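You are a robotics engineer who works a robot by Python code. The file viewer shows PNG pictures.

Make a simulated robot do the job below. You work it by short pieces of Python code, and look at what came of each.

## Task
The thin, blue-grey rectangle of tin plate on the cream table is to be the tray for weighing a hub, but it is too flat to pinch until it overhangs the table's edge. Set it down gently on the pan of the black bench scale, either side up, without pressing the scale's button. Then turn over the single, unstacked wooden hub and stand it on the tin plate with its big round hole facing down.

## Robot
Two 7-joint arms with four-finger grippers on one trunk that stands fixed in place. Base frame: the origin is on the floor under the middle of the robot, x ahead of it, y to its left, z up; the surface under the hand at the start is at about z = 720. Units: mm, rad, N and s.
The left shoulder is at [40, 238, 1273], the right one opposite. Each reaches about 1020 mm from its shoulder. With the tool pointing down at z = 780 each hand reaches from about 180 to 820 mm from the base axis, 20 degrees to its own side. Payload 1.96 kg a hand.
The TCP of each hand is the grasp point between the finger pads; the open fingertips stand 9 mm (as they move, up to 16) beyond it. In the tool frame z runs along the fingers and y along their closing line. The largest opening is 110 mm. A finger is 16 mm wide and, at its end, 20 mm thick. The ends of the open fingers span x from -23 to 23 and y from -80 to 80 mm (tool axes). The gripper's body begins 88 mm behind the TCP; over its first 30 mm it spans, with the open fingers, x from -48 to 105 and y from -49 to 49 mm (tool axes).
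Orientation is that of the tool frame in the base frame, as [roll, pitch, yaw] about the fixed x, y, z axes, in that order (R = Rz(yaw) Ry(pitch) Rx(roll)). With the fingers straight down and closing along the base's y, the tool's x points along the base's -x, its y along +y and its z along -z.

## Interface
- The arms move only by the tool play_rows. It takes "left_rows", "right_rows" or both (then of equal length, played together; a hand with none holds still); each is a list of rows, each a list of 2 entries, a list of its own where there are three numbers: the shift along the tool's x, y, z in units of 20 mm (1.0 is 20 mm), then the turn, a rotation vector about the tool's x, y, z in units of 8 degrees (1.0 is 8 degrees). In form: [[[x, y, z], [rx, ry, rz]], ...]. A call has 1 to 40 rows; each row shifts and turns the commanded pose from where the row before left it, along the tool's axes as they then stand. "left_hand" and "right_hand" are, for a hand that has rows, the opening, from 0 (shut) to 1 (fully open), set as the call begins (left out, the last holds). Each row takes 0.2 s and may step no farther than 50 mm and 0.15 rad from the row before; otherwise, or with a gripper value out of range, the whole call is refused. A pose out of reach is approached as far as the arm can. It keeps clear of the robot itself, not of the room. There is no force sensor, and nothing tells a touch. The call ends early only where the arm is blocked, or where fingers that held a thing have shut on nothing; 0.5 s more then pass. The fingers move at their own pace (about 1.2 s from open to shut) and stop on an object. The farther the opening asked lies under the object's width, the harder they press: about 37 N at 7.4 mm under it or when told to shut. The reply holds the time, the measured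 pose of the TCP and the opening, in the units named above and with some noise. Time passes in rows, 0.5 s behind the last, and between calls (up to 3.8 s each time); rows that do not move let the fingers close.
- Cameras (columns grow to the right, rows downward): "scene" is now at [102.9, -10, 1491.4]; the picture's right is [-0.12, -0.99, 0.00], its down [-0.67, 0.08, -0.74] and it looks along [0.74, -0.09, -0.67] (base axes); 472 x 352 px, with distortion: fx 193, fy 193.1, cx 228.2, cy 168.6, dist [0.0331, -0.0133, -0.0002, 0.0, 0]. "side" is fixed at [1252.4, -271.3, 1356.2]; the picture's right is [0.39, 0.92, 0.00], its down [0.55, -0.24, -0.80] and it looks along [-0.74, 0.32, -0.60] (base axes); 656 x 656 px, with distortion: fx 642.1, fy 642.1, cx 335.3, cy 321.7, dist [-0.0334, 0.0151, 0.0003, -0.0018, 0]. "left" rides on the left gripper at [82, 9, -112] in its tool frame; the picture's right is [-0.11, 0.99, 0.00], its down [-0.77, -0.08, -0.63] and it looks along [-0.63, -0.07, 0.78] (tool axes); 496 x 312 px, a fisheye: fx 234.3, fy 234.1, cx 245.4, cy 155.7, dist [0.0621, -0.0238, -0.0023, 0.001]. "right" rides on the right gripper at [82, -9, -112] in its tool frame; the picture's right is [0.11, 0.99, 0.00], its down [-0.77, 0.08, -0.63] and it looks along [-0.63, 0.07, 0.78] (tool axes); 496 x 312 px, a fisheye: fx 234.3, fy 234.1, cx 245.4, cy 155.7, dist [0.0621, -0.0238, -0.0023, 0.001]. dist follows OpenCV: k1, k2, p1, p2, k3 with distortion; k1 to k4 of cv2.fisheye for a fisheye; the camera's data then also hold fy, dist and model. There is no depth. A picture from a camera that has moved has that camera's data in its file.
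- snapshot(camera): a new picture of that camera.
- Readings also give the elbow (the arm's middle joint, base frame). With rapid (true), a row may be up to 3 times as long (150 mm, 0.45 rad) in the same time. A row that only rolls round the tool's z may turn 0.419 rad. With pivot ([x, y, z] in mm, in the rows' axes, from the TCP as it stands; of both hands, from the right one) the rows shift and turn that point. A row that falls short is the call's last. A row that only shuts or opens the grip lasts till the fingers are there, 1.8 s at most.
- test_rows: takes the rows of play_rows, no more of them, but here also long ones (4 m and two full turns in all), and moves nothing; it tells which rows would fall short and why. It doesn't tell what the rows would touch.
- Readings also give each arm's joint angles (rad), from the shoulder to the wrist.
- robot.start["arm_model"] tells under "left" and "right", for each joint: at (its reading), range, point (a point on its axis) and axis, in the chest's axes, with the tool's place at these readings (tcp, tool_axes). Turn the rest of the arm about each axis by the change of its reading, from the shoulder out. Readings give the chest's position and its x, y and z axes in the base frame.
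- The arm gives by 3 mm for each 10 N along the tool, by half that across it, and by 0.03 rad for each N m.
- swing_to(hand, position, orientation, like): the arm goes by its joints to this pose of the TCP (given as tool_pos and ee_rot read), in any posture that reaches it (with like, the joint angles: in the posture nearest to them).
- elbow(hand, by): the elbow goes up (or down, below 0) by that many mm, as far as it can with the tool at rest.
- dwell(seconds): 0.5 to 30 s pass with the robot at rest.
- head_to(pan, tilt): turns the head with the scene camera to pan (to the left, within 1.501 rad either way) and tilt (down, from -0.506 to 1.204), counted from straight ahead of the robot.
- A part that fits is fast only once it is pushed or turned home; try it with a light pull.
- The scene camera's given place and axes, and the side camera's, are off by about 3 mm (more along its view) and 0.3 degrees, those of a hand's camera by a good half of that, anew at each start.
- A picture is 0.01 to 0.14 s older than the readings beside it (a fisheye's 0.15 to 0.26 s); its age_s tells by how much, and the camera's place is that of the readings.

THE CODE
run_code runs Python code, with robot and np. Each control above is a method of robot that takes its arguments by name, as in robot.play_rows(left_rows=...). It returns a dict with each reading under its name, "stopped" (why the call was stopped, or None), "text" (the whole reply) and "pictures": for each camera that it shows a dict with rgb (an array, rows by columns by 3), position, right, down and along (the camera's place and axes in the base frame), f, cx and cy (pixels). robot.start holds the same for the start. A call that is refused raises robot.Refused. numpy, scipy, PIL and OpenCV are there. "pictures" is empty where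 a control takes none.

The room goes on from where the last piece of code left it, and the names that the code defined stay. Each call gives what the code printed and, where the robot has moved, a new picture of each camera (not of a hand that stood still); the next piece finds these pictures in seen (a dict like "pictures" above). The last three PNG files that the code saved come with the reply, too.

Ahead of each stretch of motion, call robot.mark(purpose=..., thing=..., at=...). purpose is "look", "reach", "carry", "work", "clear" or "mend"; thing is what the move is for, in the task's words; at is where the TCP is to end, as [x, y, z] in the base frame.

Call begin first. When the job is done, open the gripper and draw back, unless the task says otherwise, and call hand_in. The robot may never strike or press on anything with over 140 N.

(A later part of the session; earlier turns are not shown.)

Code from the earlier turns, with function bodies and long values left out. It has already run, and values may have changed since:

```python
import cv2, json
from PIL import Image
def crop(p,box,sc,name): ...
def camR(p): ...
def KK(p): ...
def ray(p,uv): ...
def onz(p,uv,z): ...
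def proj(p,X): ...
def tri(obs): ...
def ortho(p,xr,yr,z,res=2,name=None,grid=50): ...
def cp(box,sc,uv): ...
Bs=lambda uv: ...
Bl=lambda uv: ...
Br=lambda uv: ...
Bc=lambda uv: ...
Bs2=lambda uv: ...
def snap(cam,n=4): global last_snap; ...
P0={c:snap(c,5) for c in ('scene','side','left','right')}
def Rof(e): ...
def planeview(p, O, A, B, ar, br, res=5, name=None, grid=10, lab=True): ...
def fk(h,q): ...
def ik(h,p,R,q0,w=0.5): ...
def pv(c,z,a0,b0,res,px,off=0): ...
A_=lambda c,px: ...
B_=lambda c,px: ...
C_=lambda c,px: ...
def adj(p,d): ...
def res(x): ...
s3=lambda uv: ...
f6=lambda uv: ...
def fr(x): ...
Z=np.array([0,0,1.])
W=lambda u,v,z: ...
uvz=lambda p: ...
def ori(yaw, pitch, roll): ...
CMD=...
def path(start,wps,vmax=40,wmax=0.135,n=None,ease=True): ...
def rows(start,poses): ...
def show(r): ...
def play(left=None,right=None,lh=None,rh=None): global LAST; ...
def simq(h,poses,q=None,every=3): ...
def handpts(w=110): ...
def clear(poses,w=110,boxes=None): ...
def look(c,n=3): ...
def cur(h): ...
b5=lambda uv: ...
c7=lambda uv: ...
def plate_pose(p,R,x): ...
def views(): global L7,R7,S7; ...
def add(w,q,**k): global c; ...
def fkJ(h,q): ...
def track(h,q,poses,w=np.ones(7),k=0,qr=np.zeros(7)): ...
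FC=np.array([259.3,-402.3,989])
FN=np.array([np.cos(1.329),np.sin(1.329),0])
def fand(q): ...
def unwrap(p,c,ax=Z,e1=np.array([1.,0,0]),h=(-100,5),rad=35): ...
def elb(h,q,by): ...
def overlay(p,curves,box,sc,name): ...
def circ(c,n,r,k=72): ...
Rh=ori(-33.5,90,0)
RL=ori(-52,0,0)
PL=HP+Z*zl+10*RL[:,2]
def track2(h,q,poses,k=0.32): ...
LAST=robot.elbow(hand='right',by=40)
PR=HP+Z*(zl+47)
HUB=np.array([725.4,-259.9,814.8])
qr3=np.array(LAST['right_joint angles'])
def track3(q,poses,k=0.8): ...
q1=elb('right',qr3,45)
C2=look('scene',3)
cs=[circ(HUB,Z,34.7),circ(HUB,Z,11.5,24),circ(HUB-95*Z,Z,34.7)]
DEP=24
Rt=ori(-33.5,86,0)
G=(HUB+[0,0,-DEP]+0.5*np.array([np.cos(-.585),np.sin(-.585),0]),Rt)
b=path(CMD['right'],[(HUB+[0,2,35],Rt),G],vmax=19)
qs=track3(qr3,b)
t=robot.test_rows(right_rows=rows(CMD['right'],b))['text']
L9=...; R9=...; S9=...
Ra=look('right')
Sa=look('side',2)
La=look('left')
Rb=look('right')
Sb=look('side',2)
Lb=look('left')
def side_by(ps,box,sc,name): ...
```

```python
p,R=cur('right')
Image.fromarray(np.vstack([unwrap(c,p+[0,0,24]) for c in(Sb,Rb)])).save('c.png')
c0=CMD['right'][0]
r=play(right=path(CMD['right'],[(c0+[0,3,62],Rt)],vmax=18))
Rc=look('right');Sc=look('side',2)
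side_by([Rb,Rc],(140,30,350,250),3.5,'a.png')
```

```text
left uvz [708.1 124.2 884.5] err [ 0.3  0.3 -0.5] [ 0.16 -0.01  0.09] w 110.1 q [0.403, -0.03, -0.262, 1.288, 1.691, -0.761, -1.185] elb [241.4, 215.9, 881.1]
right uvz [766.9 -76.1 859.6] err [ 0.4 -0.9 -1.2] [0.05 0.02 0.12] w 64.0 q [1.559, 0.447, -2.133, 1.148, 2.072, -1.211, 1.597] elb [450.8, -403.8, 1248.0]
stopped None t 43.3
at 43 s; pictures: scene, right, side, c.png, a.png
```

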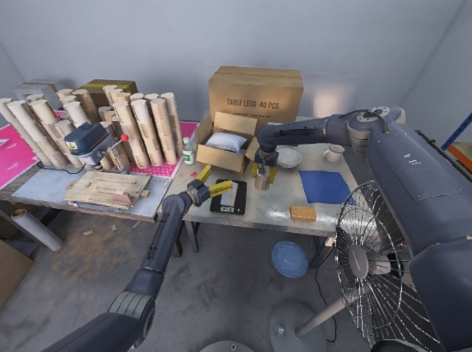

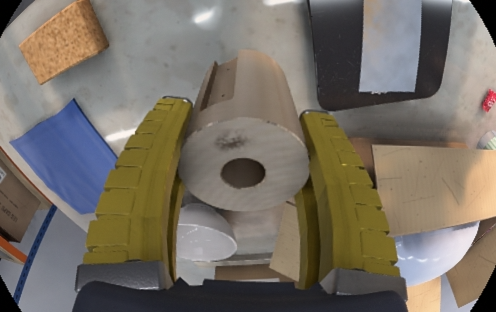

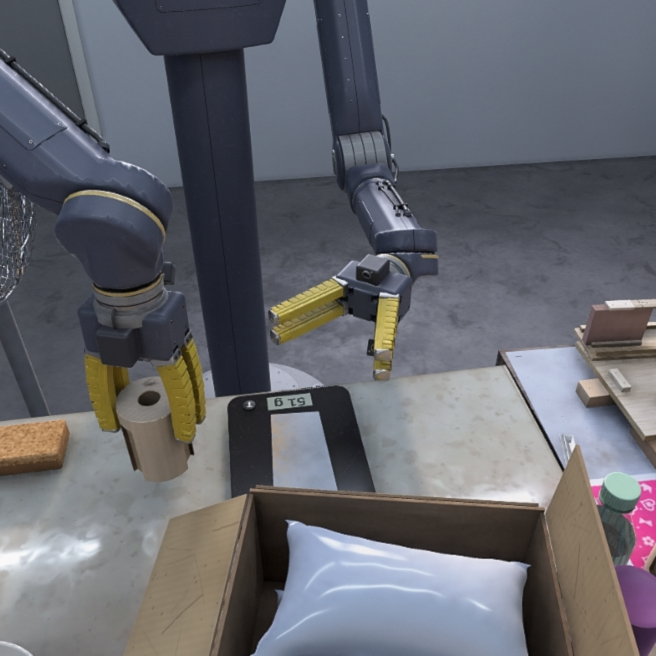

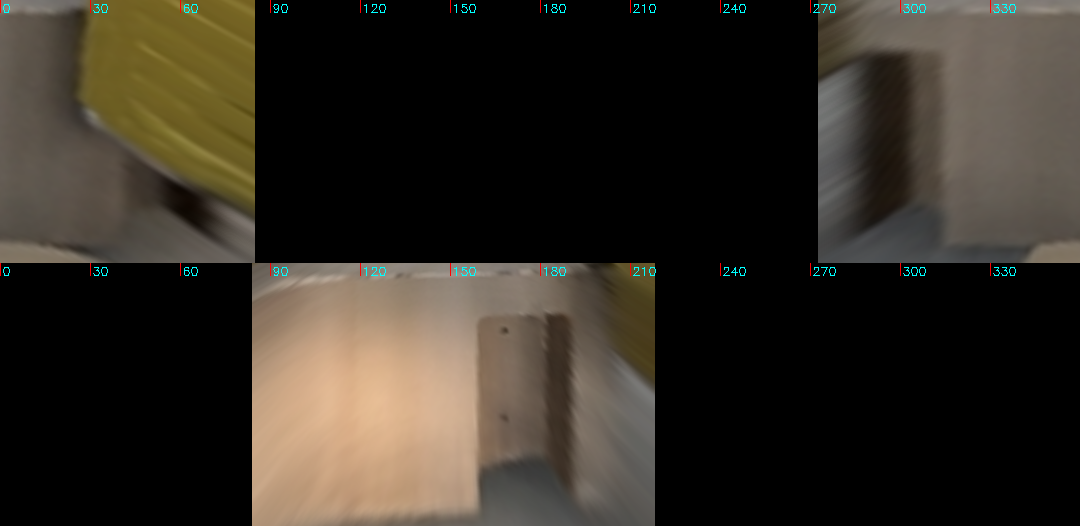

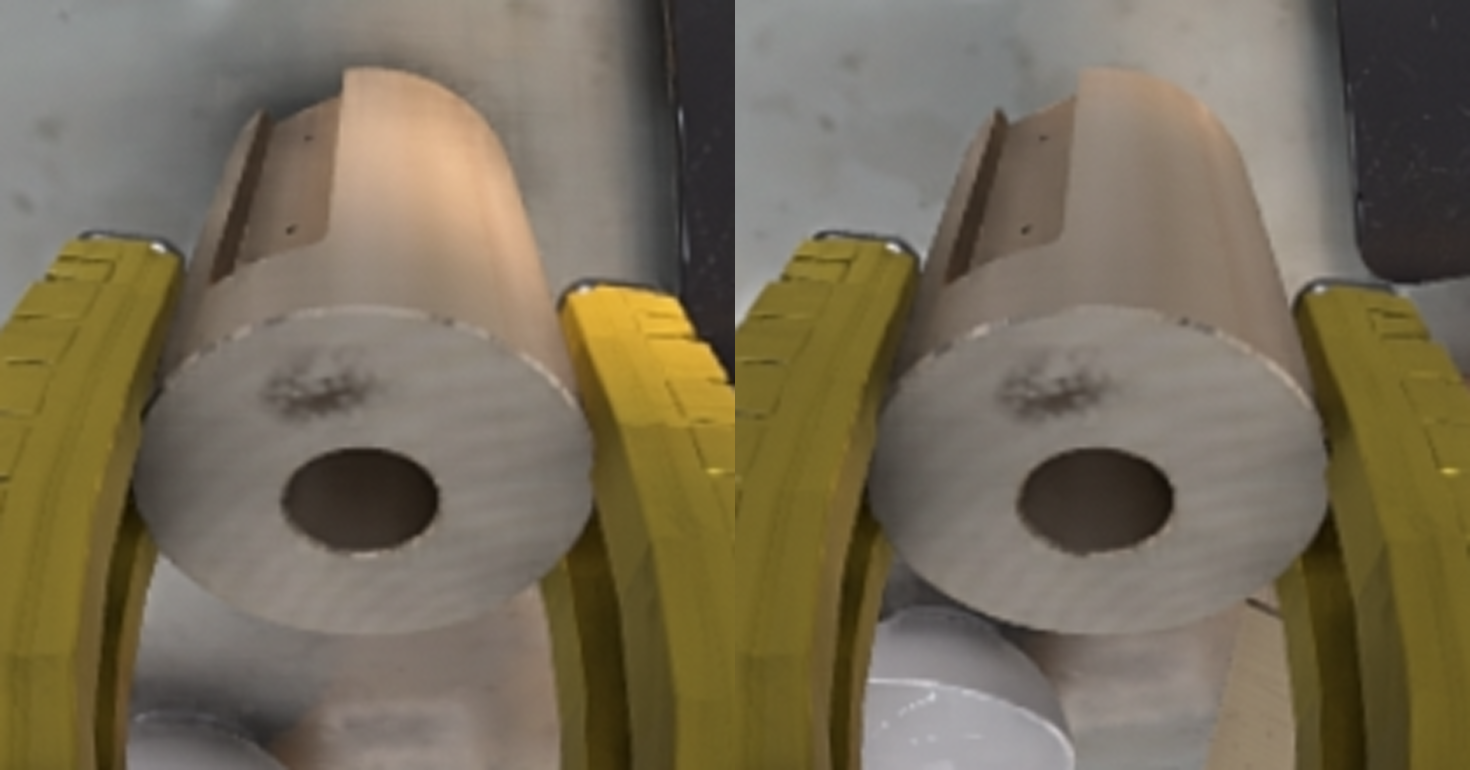

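```python
Rh2=ori(-22,86,0);PR=PL-4*RL[:,2];PR[2]=931.5
qr4=np.array(LAST['right_joint angles'])
rc=path(CMD['right'],[(W(768,-15,912),ori(-29,86,0)),(PR+68*RL[:,2]+[0,0,1.5],Rh2),(PR+30*RL[:,2]+[0,0,1],Rh2),(PR,Rh2)],vmax=26)
print([int(fand(q)) for q in track3(qr4,rc)]);print([(RL.T@(p-PL)).round().tolist() for p,_ in rc],clear(rc,64))
t=robot.test_rows(right_rows=rows(CMD['right'],rc))['text'];print(t)
if 'every row' in t:
    robot.mark(purpose='carry',thing='wooden hub',at=PR.tolist())
    r=play(right=rc)
    R9=look('right');L9=look('left');S9=look('side',2)
    p,R=cur('right');top=p+[0,0,24]
    cs=[circ(top,Z,34.7),circ(top-95*Z,Z,34.7)]
    overlay(R9,cs,(60,0,420,260),3,'a.png');overlay(L9,cs,(60,0,420,312),3,'b.png');overlay(S9,cs,(220,200,450,430),4,'c.png')
```

```text
[76, 81, 87, 93, 98, 104, 110, 116, 121, 124, 127, 128]
[[18.0, -116.0, 166.0], [5.0, -107.0, 160.0], [-12.0, -92.0, 149.0], [-25.0, -75.0, 136.0], [-34.0, -57.0, 120.0], [-40.0, -39.0, 104.0], [-45.0, -21.0, 87.0], [-48.0, -4.0, 69.0], [-48.0, 2.0, 46.0], [-47.0, -0.0, 21.0], [-47.0, 0.0, 4.0], [-46.0, 0.0, -4.0]] {'box': (40.7, 1, [-23, 54, 12])}
every row is in reach
left uvz [708.1 124.1 884.5] err [ 0.3  0.2 -0.5] [ 0.16 -0.01  0.03] w 110.1 q [0.403, -0.03, -0.262, 1.288, 1.691, -0.761, -1.185] elb [241.4, 215.9, 881.1]
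right uvz [703.5 126.9 930.4] err [-1.   0.9 -1.1] [-0.07  0.08 -0.16] w 63.4 q [1.649, 0.141, -2.094, 1.147, 2.175, -1.332, 1.709] elb [482.0, -271.2, 1291.0]
stopped None t 46.1
at 46 s; pictures: scene, right, side, a.png, b.png, c.png
```

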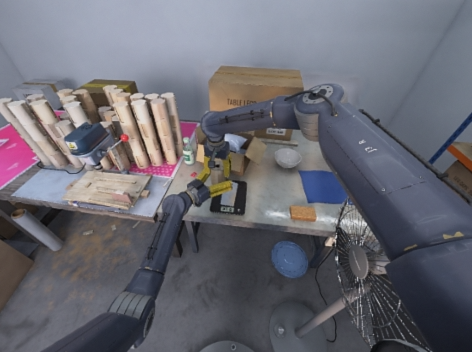

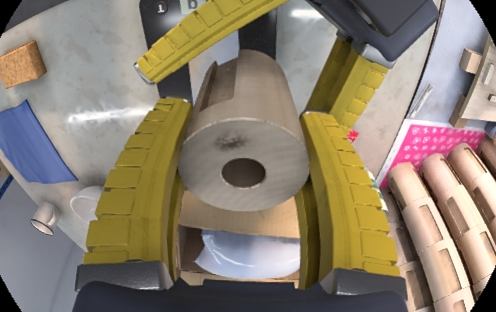

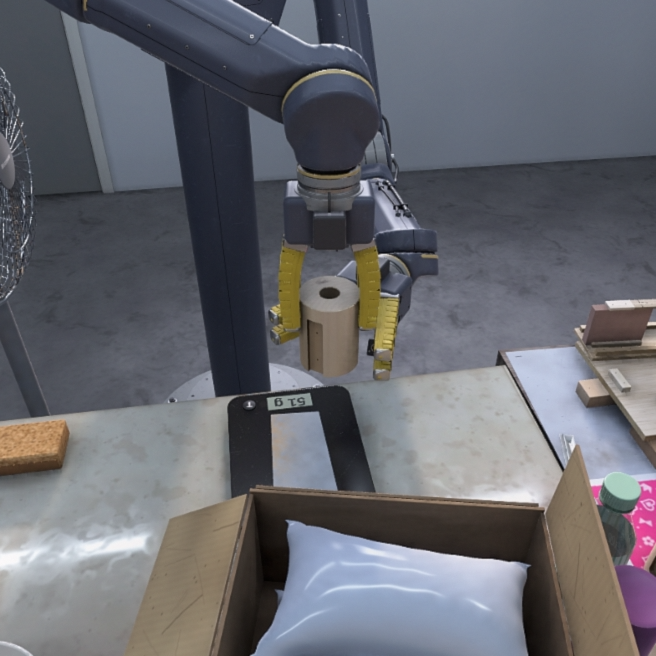

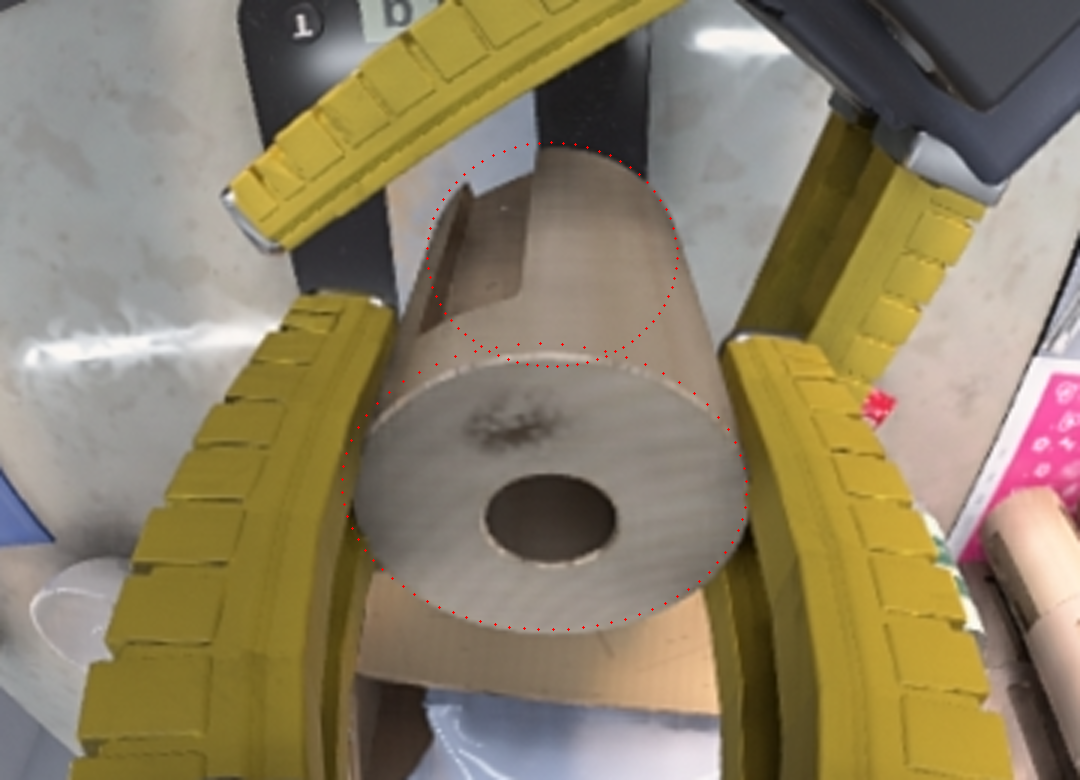

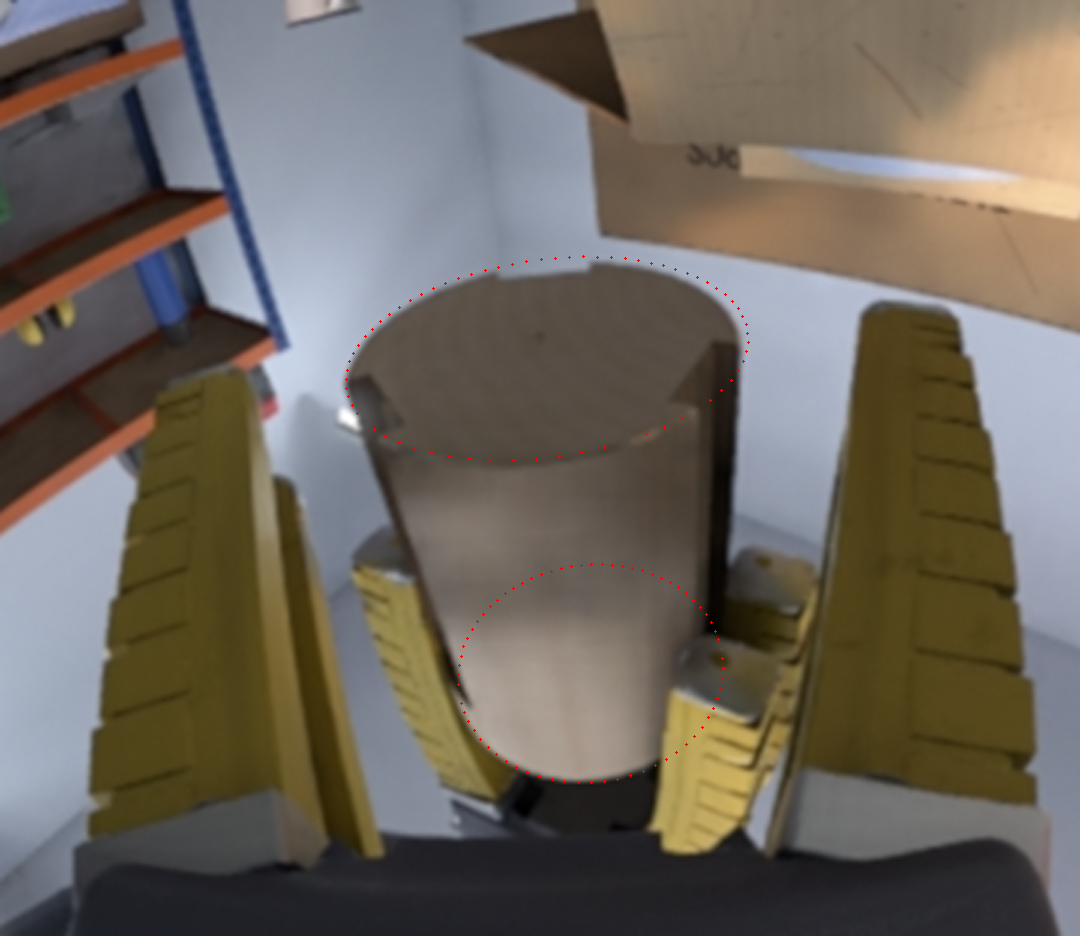

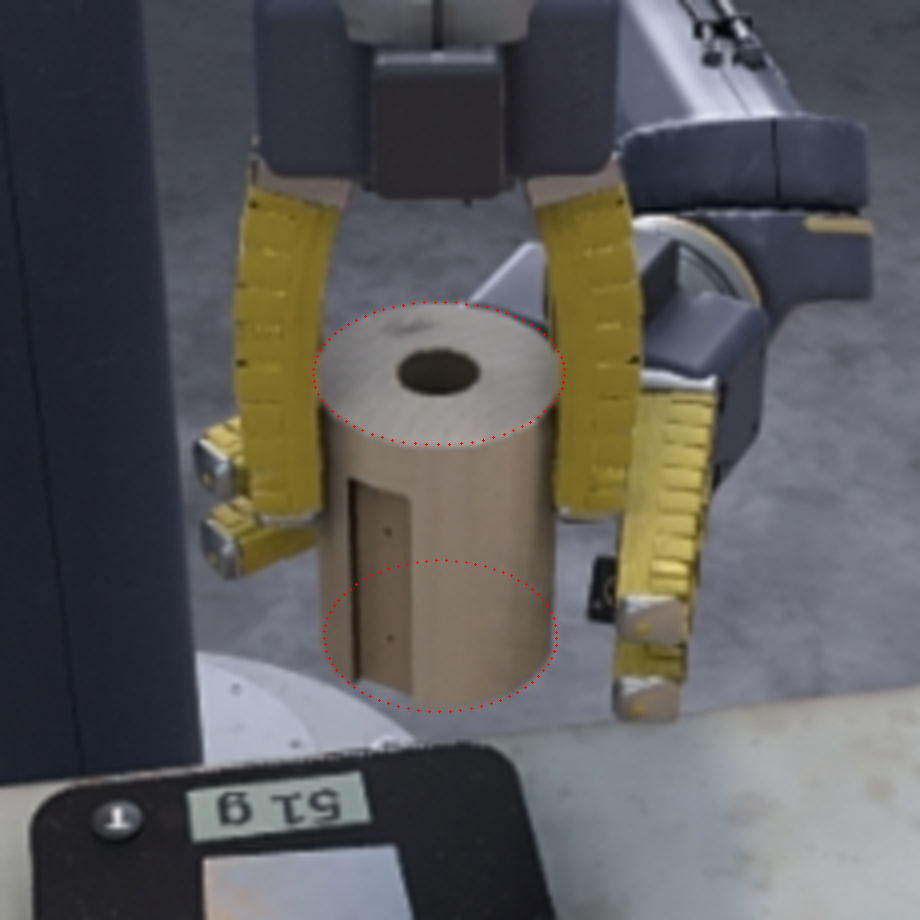

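```python
robot.mark(purpose='reach',thing='wooden hub',at=PL.tolist())
r=play(left=[CMD['left']]*3,lh=0.0)
R9=look('right');La=look('left');S9=look('side',2)
overlay(R9,cs,(60,0,420,260),3,'a.png');overlay(La,cs,(60,0,420,312),3,'b.png');overlay(S9,cs,(220,200,450,430),4,'c.png')
```

```text
left uvz [708.9 123.7 885. ] err [ 1.  -0.4  0. ] [0.18 0.12 0.03] w 69.9 q [0.405, -0.03, -0.264, 1.286, 1.689, -0.761, -1.182] elb [241.4, 215.9, 881.1]
right uvz [703.7 127.5 930.6] err [-0.7  1.4 -0.9] [ 0.11  0.19 -0.09] w 63.4 q [1.648, 0.141, -2.093, 1.143, 2.178, -1.333, 1.705] elb [482.0, -271.2, 1291.0]
stopped None t 47.7
at 48 s; pictures: scene, left, side, a.png, b.png, c.png
```

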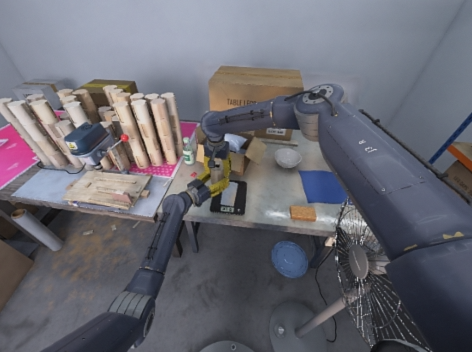

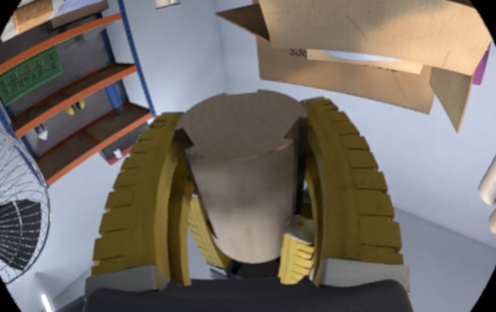

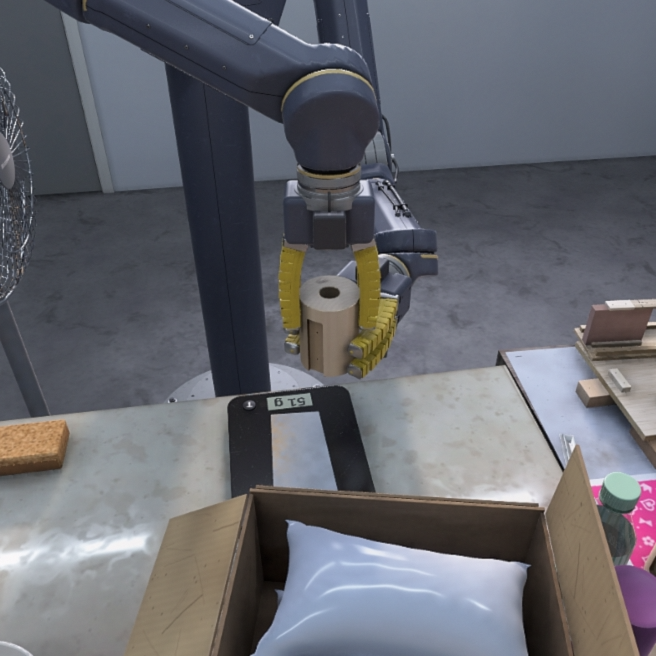

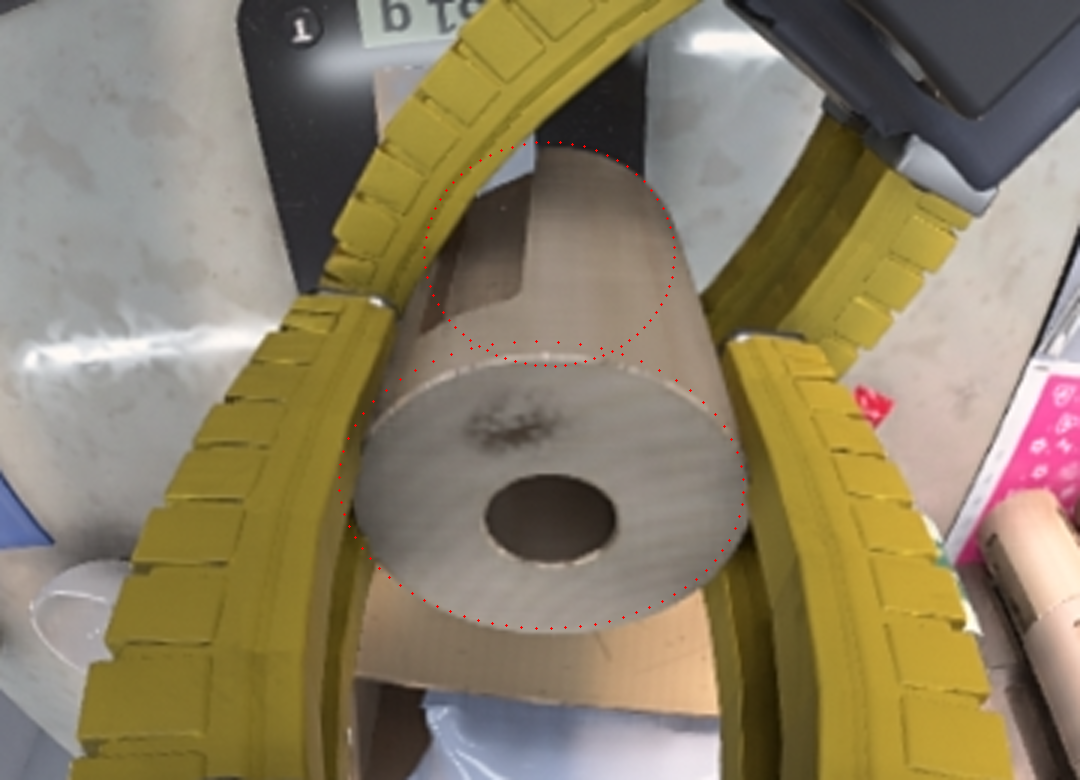

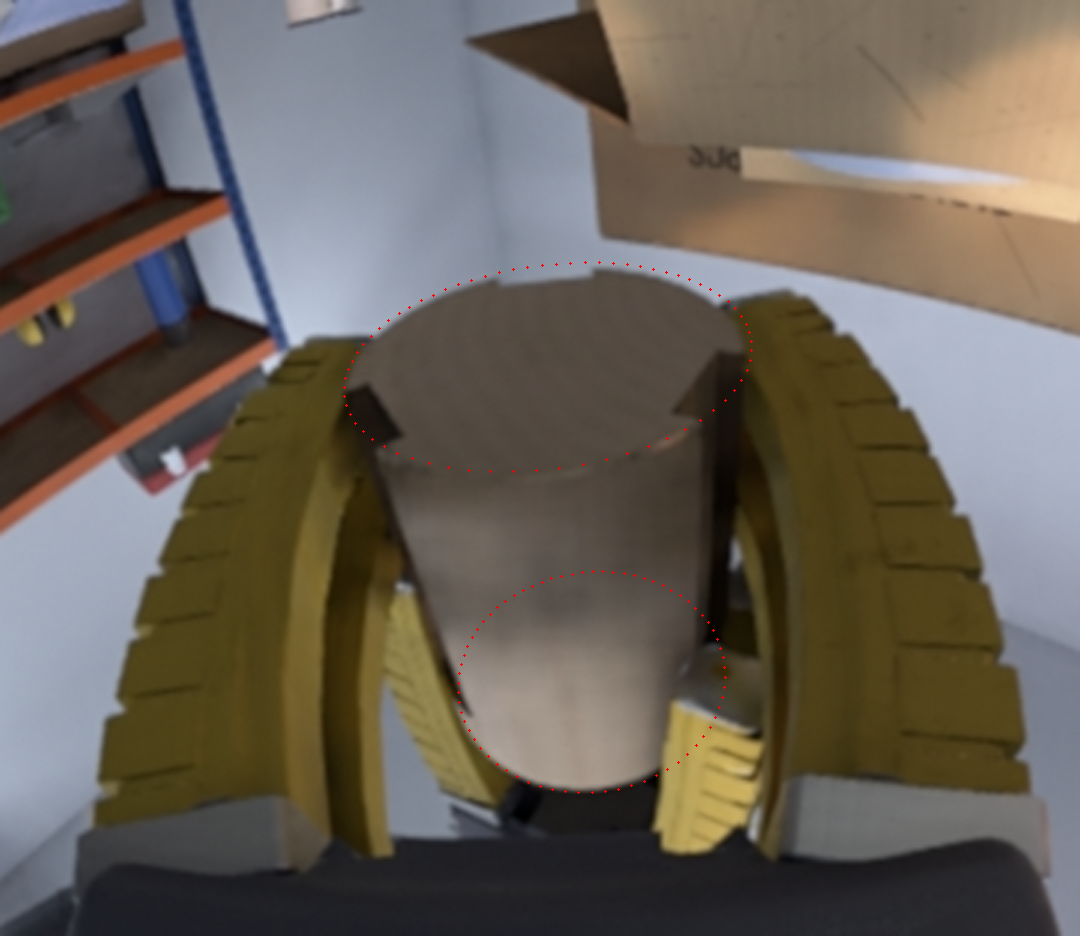

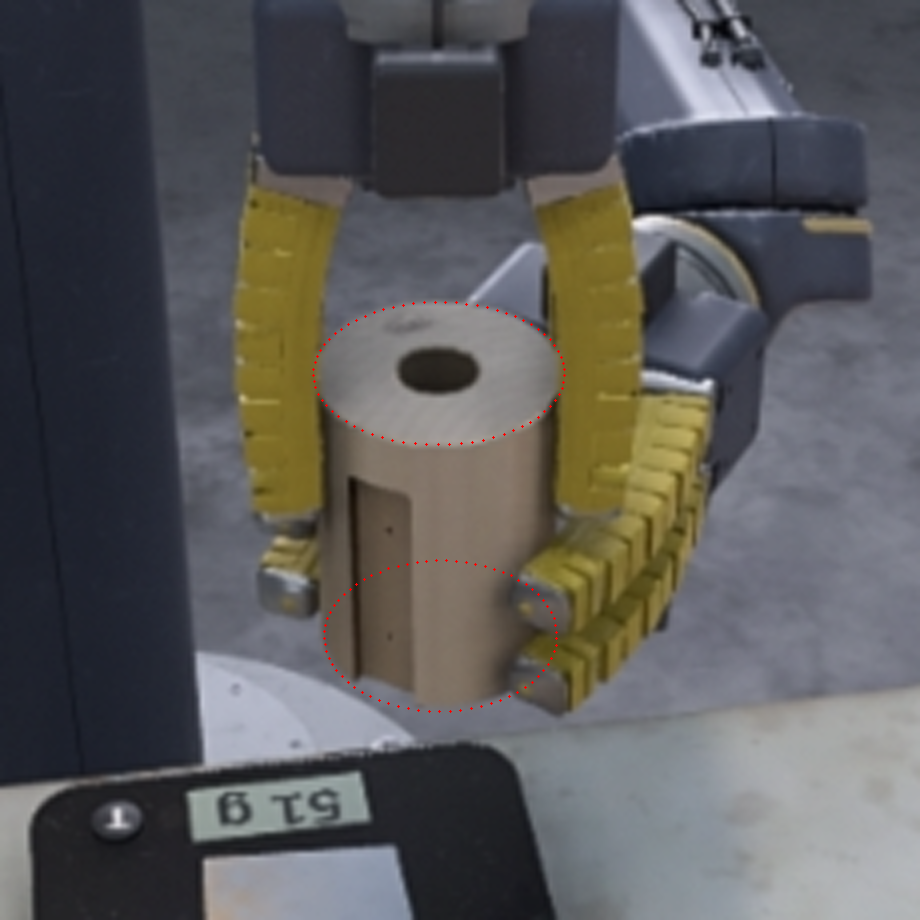

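```python
qr5=np.array(LAST['right_joint angles'])
re=[CMD['right']]+path(CMD['right'],[(PR+[-2,0,52],Rh2),(W(665,40,1020),ori(-19,87,0)),(W(620,-60,1025),ori(-14,88,0))],vmax=38)
print([int(fand(q)) for q in track3(qr5,re)],[uvz(p).tolist() for p,_ in re])
t=robot.test_rows(right_rows=rows(CMD['right'],re))['text'];print(t)
if 'every row' in t:
    robot.mark(purpose='clear',thing='wooden hub',at=re[-1][0].tolist())
    r=play(right=re,rh=1.0)
    R9=look('right');Lb=look('left');S9=look('side',2)
    side_by([La,Lb],(140,60,350,280),3.5,'a.png');overlay(R9,cs,(200,0,496,260),3,'b.png');overlay(S9,cs,(220,200,450,430),4,'c.png')
```

```text
[129, 131, 135, 140, 139, 138, 137, 137, 137, 137, 137] [[704.7, 126.3, 931.5], [704.6, 126.3, 942.6], [704.0, 126.1, 964.8], [698.9, 118.6, 995.0], [686.8, 91.0, 1008.8], [674.2, 61.2, 1016.7], [661.0, 31.0, 1020.8], [647.4, 0.7, 1023.1], [633.7, -29.7, 1024.5], [624.6, -49.9, 1024.9], [620.0, -60.0, 1025.0]]
every row is in reach
left uvz [707.8 124.6 884.5] err [ 0.1  0.7 -0.5] [0.16 0.04 0.03] w 69.9 q [0.403, -0.028, -0.262, 1.286, 1.693, -0.761, -1.185] elb [241.4, 215.9, 881.1]
right uvz [ 618.8  -58.6 1027.4] err [-0.8  1.7  2.4] [-0.12 -0.09  0.21] w 109.6 q [1.932, 0.604, -2.157, 1.822, 2.124, -1.346, 1.723] elb [403.7, -466.7, 1389.4]
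stopped None t 51.0
at 51 s; pictures: scene, right, left, side, a.png, b.png, c.png
```

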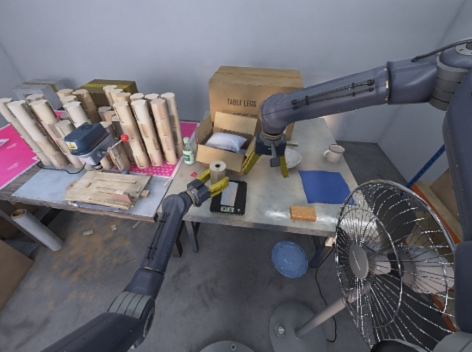

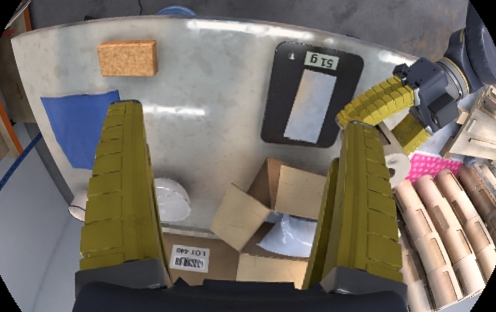

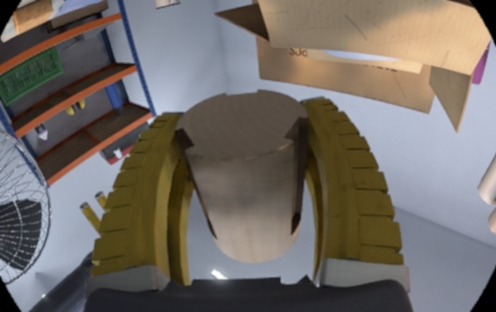

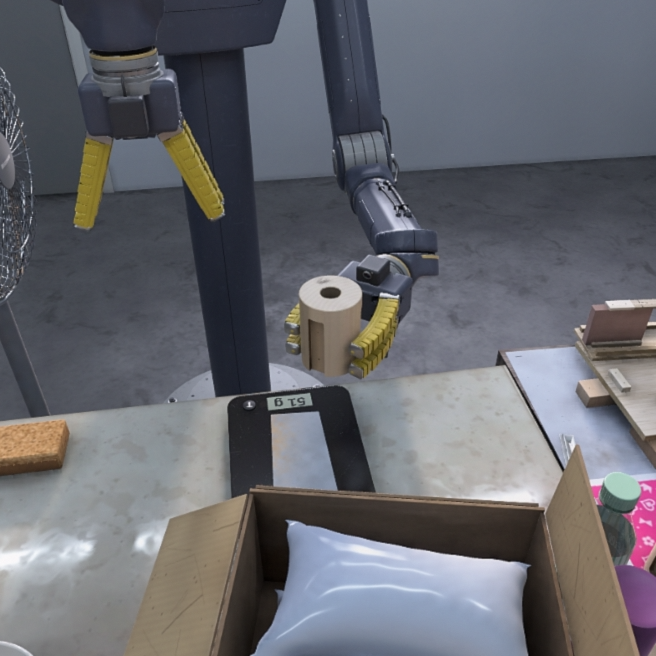

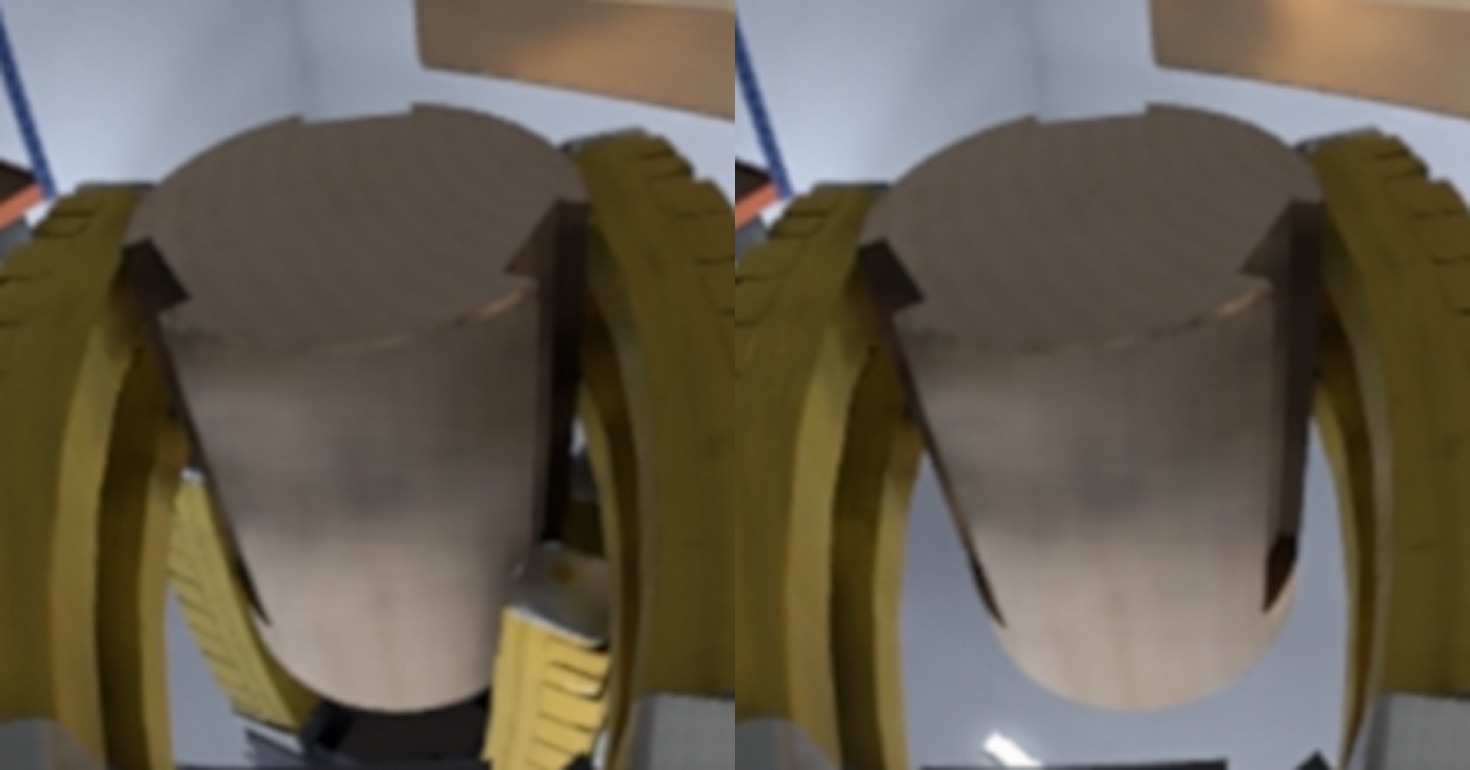

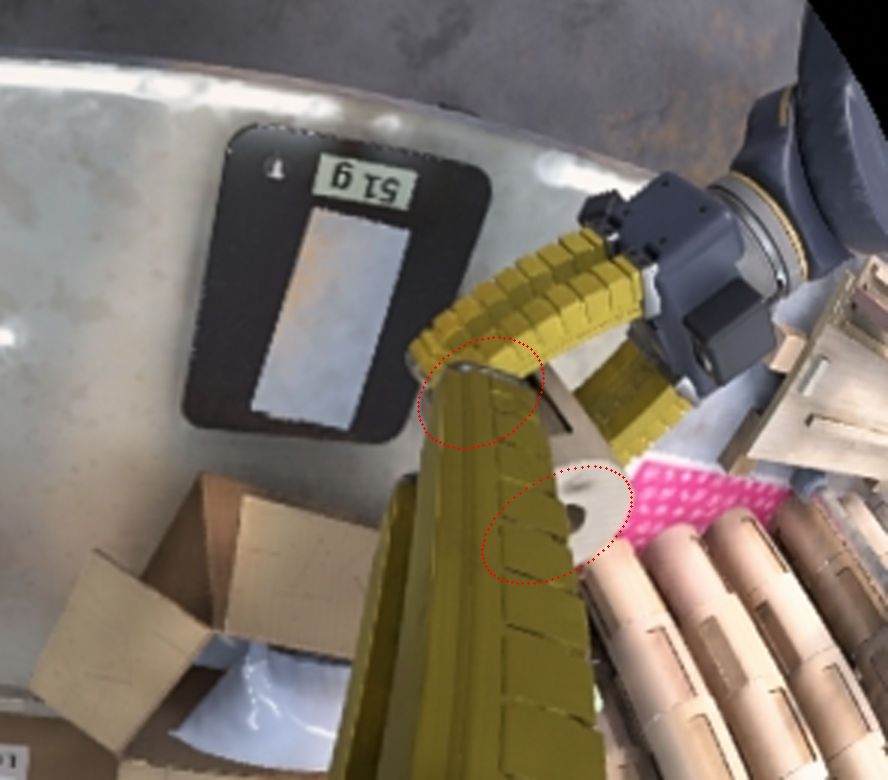

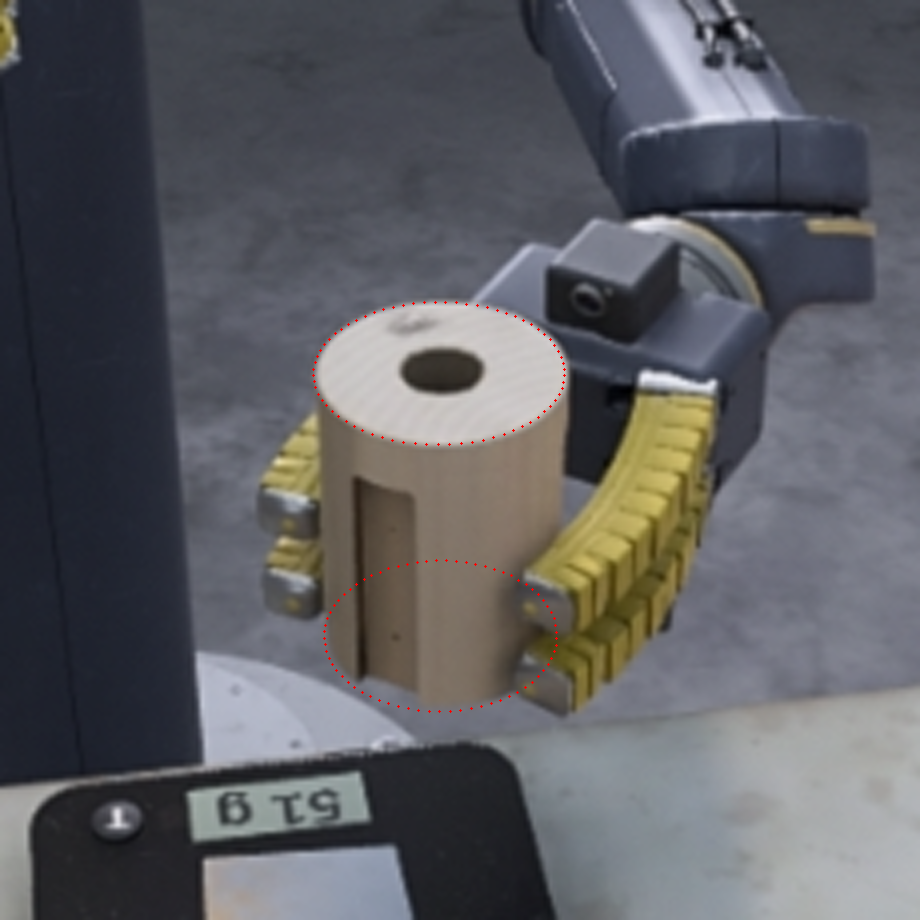

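```python
RF=ori(-42,0,180);TG=W(755,83,0)+5.5*RF[:,2]
lf_=path(CMD['left'],[(W(726,108,884),ori(-49,0,60)),(W(747,90,870),ori(-45,0,120)),(TG+Z*828,RF)],wmax=0.145)
qs=track('left',np.array(LAST['left_joint angles']),lf_);print(len(lf_),qs[::4].round(2),qs[-1].round(2),clear(lf_,70))
hb=np.vstack([circ(np.array([x,0,-5.5]),np.array([1.,0,0]),35) for x in(-70,25)]);print([int((hb@R.T+p)[:,2].min()) for p,R in lf_])
ld=path(lf_[-1],[(TG+Z*808,RF)],n=2);lo=path(ld[-1],[(TG+Z*815-60*RF[:,2],RF),(TG+Z*880-170*RF[:,2],RF)],vmax=35)
t=robot.test_rows(left_rows=rows(CMD['left'],lf_+ld+lo))['text'];print(t)
if 'every row' in t:
    robot.mark(purpose='carry',thing='wooden hub',at=(TG+Z*809).tolist())
    r=play(left=lf_)
    R9=look('right');Lc=look('left');S9=look('side',2)
    p,R=cur('left');cs=[hb@R.T+p]
    side_by([Lb,Lc],(120,40,370,300),3,'a.png');overlay(R9,cs,(220,0,420,200),4,'b.png');overlay(S9,cs,(210,290,450,520),4,'c.png')
```

```text
24 [[ 0.4  -0.03 -0.26  1.29  1.69 -0.76 -1.23]
 [ 0.41 -0.07 -0.23  1.27  1.63 -0.75 -1.75]
 [ 0.41 -0.12 -0.2   1.23  1.61 -0.72 -2.38]
 [ 0.42 -0.16 -0.19  1.19  1.56 -0.67 -2.98]
 [ 0.44 -0.2  -0.15  1.1   1.64 -0.65 -3.71]
 [ 0.45 -0.25 -0.07  1.01  1.69 -0.65 -4.43]] [ 0.46 -0.28 -0.02  0.95  1.71 -0.66 -4.8 ] {'table': (56.2, 23, [-52, 0, -190]), 'scale': (40.4, 0, [105, -25, -95]), 'box': (50.3, 21, [23, -57, 12])}
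[858, 855, 851, 847, 844, 842, 841, 841, 841, 842, 843, 844, 832, 821, 811, 801, 792, 784, 776, 770, 764, 760, 758, 758]
left hand would fall short: row 14, 15, 16, 17, 18, 19, 20, 21, 22 (row 14: joint 7 at its end (1 is at the shoulder); short by 3.0 mm and 0.105 rad; another posture of the arm reaches the last pose)
at 51 s; pictures: scene, side
```

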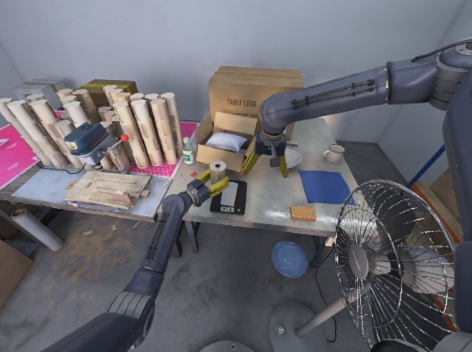

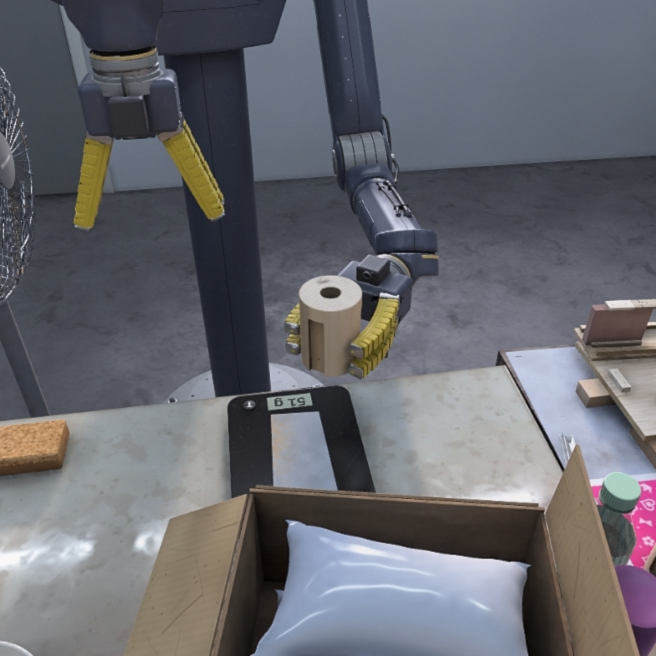

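```python
lf_=path(CMD['left'],[(W(726,108,884),ori(-49,0,-60)),(W(747,90,870),ori(-45,0,-120)),(TG+Z*828,RF)],wmax=0.145)
qs=track('left',np.array(LAST['left_joint angles']),lf_);print(len(lf_),qs[::4].round(2),qs[-1].round(2),clear(lf_,70),fk('left',qs[-1])[2][3])
t=robot.test_rows(left_rows=rows(CMD['left'],lf_+ld+lo))['text'];print(t)
if 'every row' in t:
    robot.mark(purpose='carry',thing='wooden hub',at=(TG+Z*809).tolist())
    r=play(left=lf_)
    R9=look('right');Lc=look('left');S9=look('side',2)
    p,R=cur('left');cs=[hb@R.T+p]
    side_by([Lb,Lc],(120,40,370,300),3,'a.png');overlay(R9,cs,(220,0,420,200),4,'b.png');overlay(S9,cs,(210,290,450,520),4,'c.png')
```

```text
24 [[ 0.4  -0.03 -0.26  1.29  1.69 -0.75 -1.14]
 [ 0.42 -0.04 -0.29  1.26  1.7  -0.7  -0.66]
 [ 0.43 -0.04 -0.34  1.24  1.66 -0.61 -0.08]
 [ 0.45 -0.08 -0.34  1.18  1.7  -0.54  0.39]
 [ 0.47 -0.08 -0.38  1.12  1.73 -0.47  0.9 ]
 [ 0.48 -0.12 -0.35  1.01  1.9  -0.46  1.23]] [ 0.48 -0.15 -0.33  0.95  2.   -0.46  1.38] {'table': (56.2, 23, [-52, 0, -190]), 'scale': (39.4, 3, [105, 25, -95]), 'box': (50.3, 21, [-23, -57, 12])} [270.79896979 163.32232472 901.6900614 ]
every row is in reach
left uvz [759.2  81.2 828.2] err [-0.4  0.9  0.2] [ 0.05 -0.09 -0.02] w 69.9 q [0.485, -0.141, -0.335, 0.948, 2.018, -0.459, 1.368] elb [271.1, 166.6, 899.9]
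right uvz [ 619.2  -58.4 1027.3] err [-0.4  1.8  2.3] [-0.23 -0.07  0.09] w 109.6 q [1.932, 0.602, -2.159, 1.82, 2.126, -1.347, 1.723] elb [403.4, -465.5, 1389.7]
stopped None t 56.3
at 56 s; pictures: scene, left, side, a.png, b.png, c.png
```

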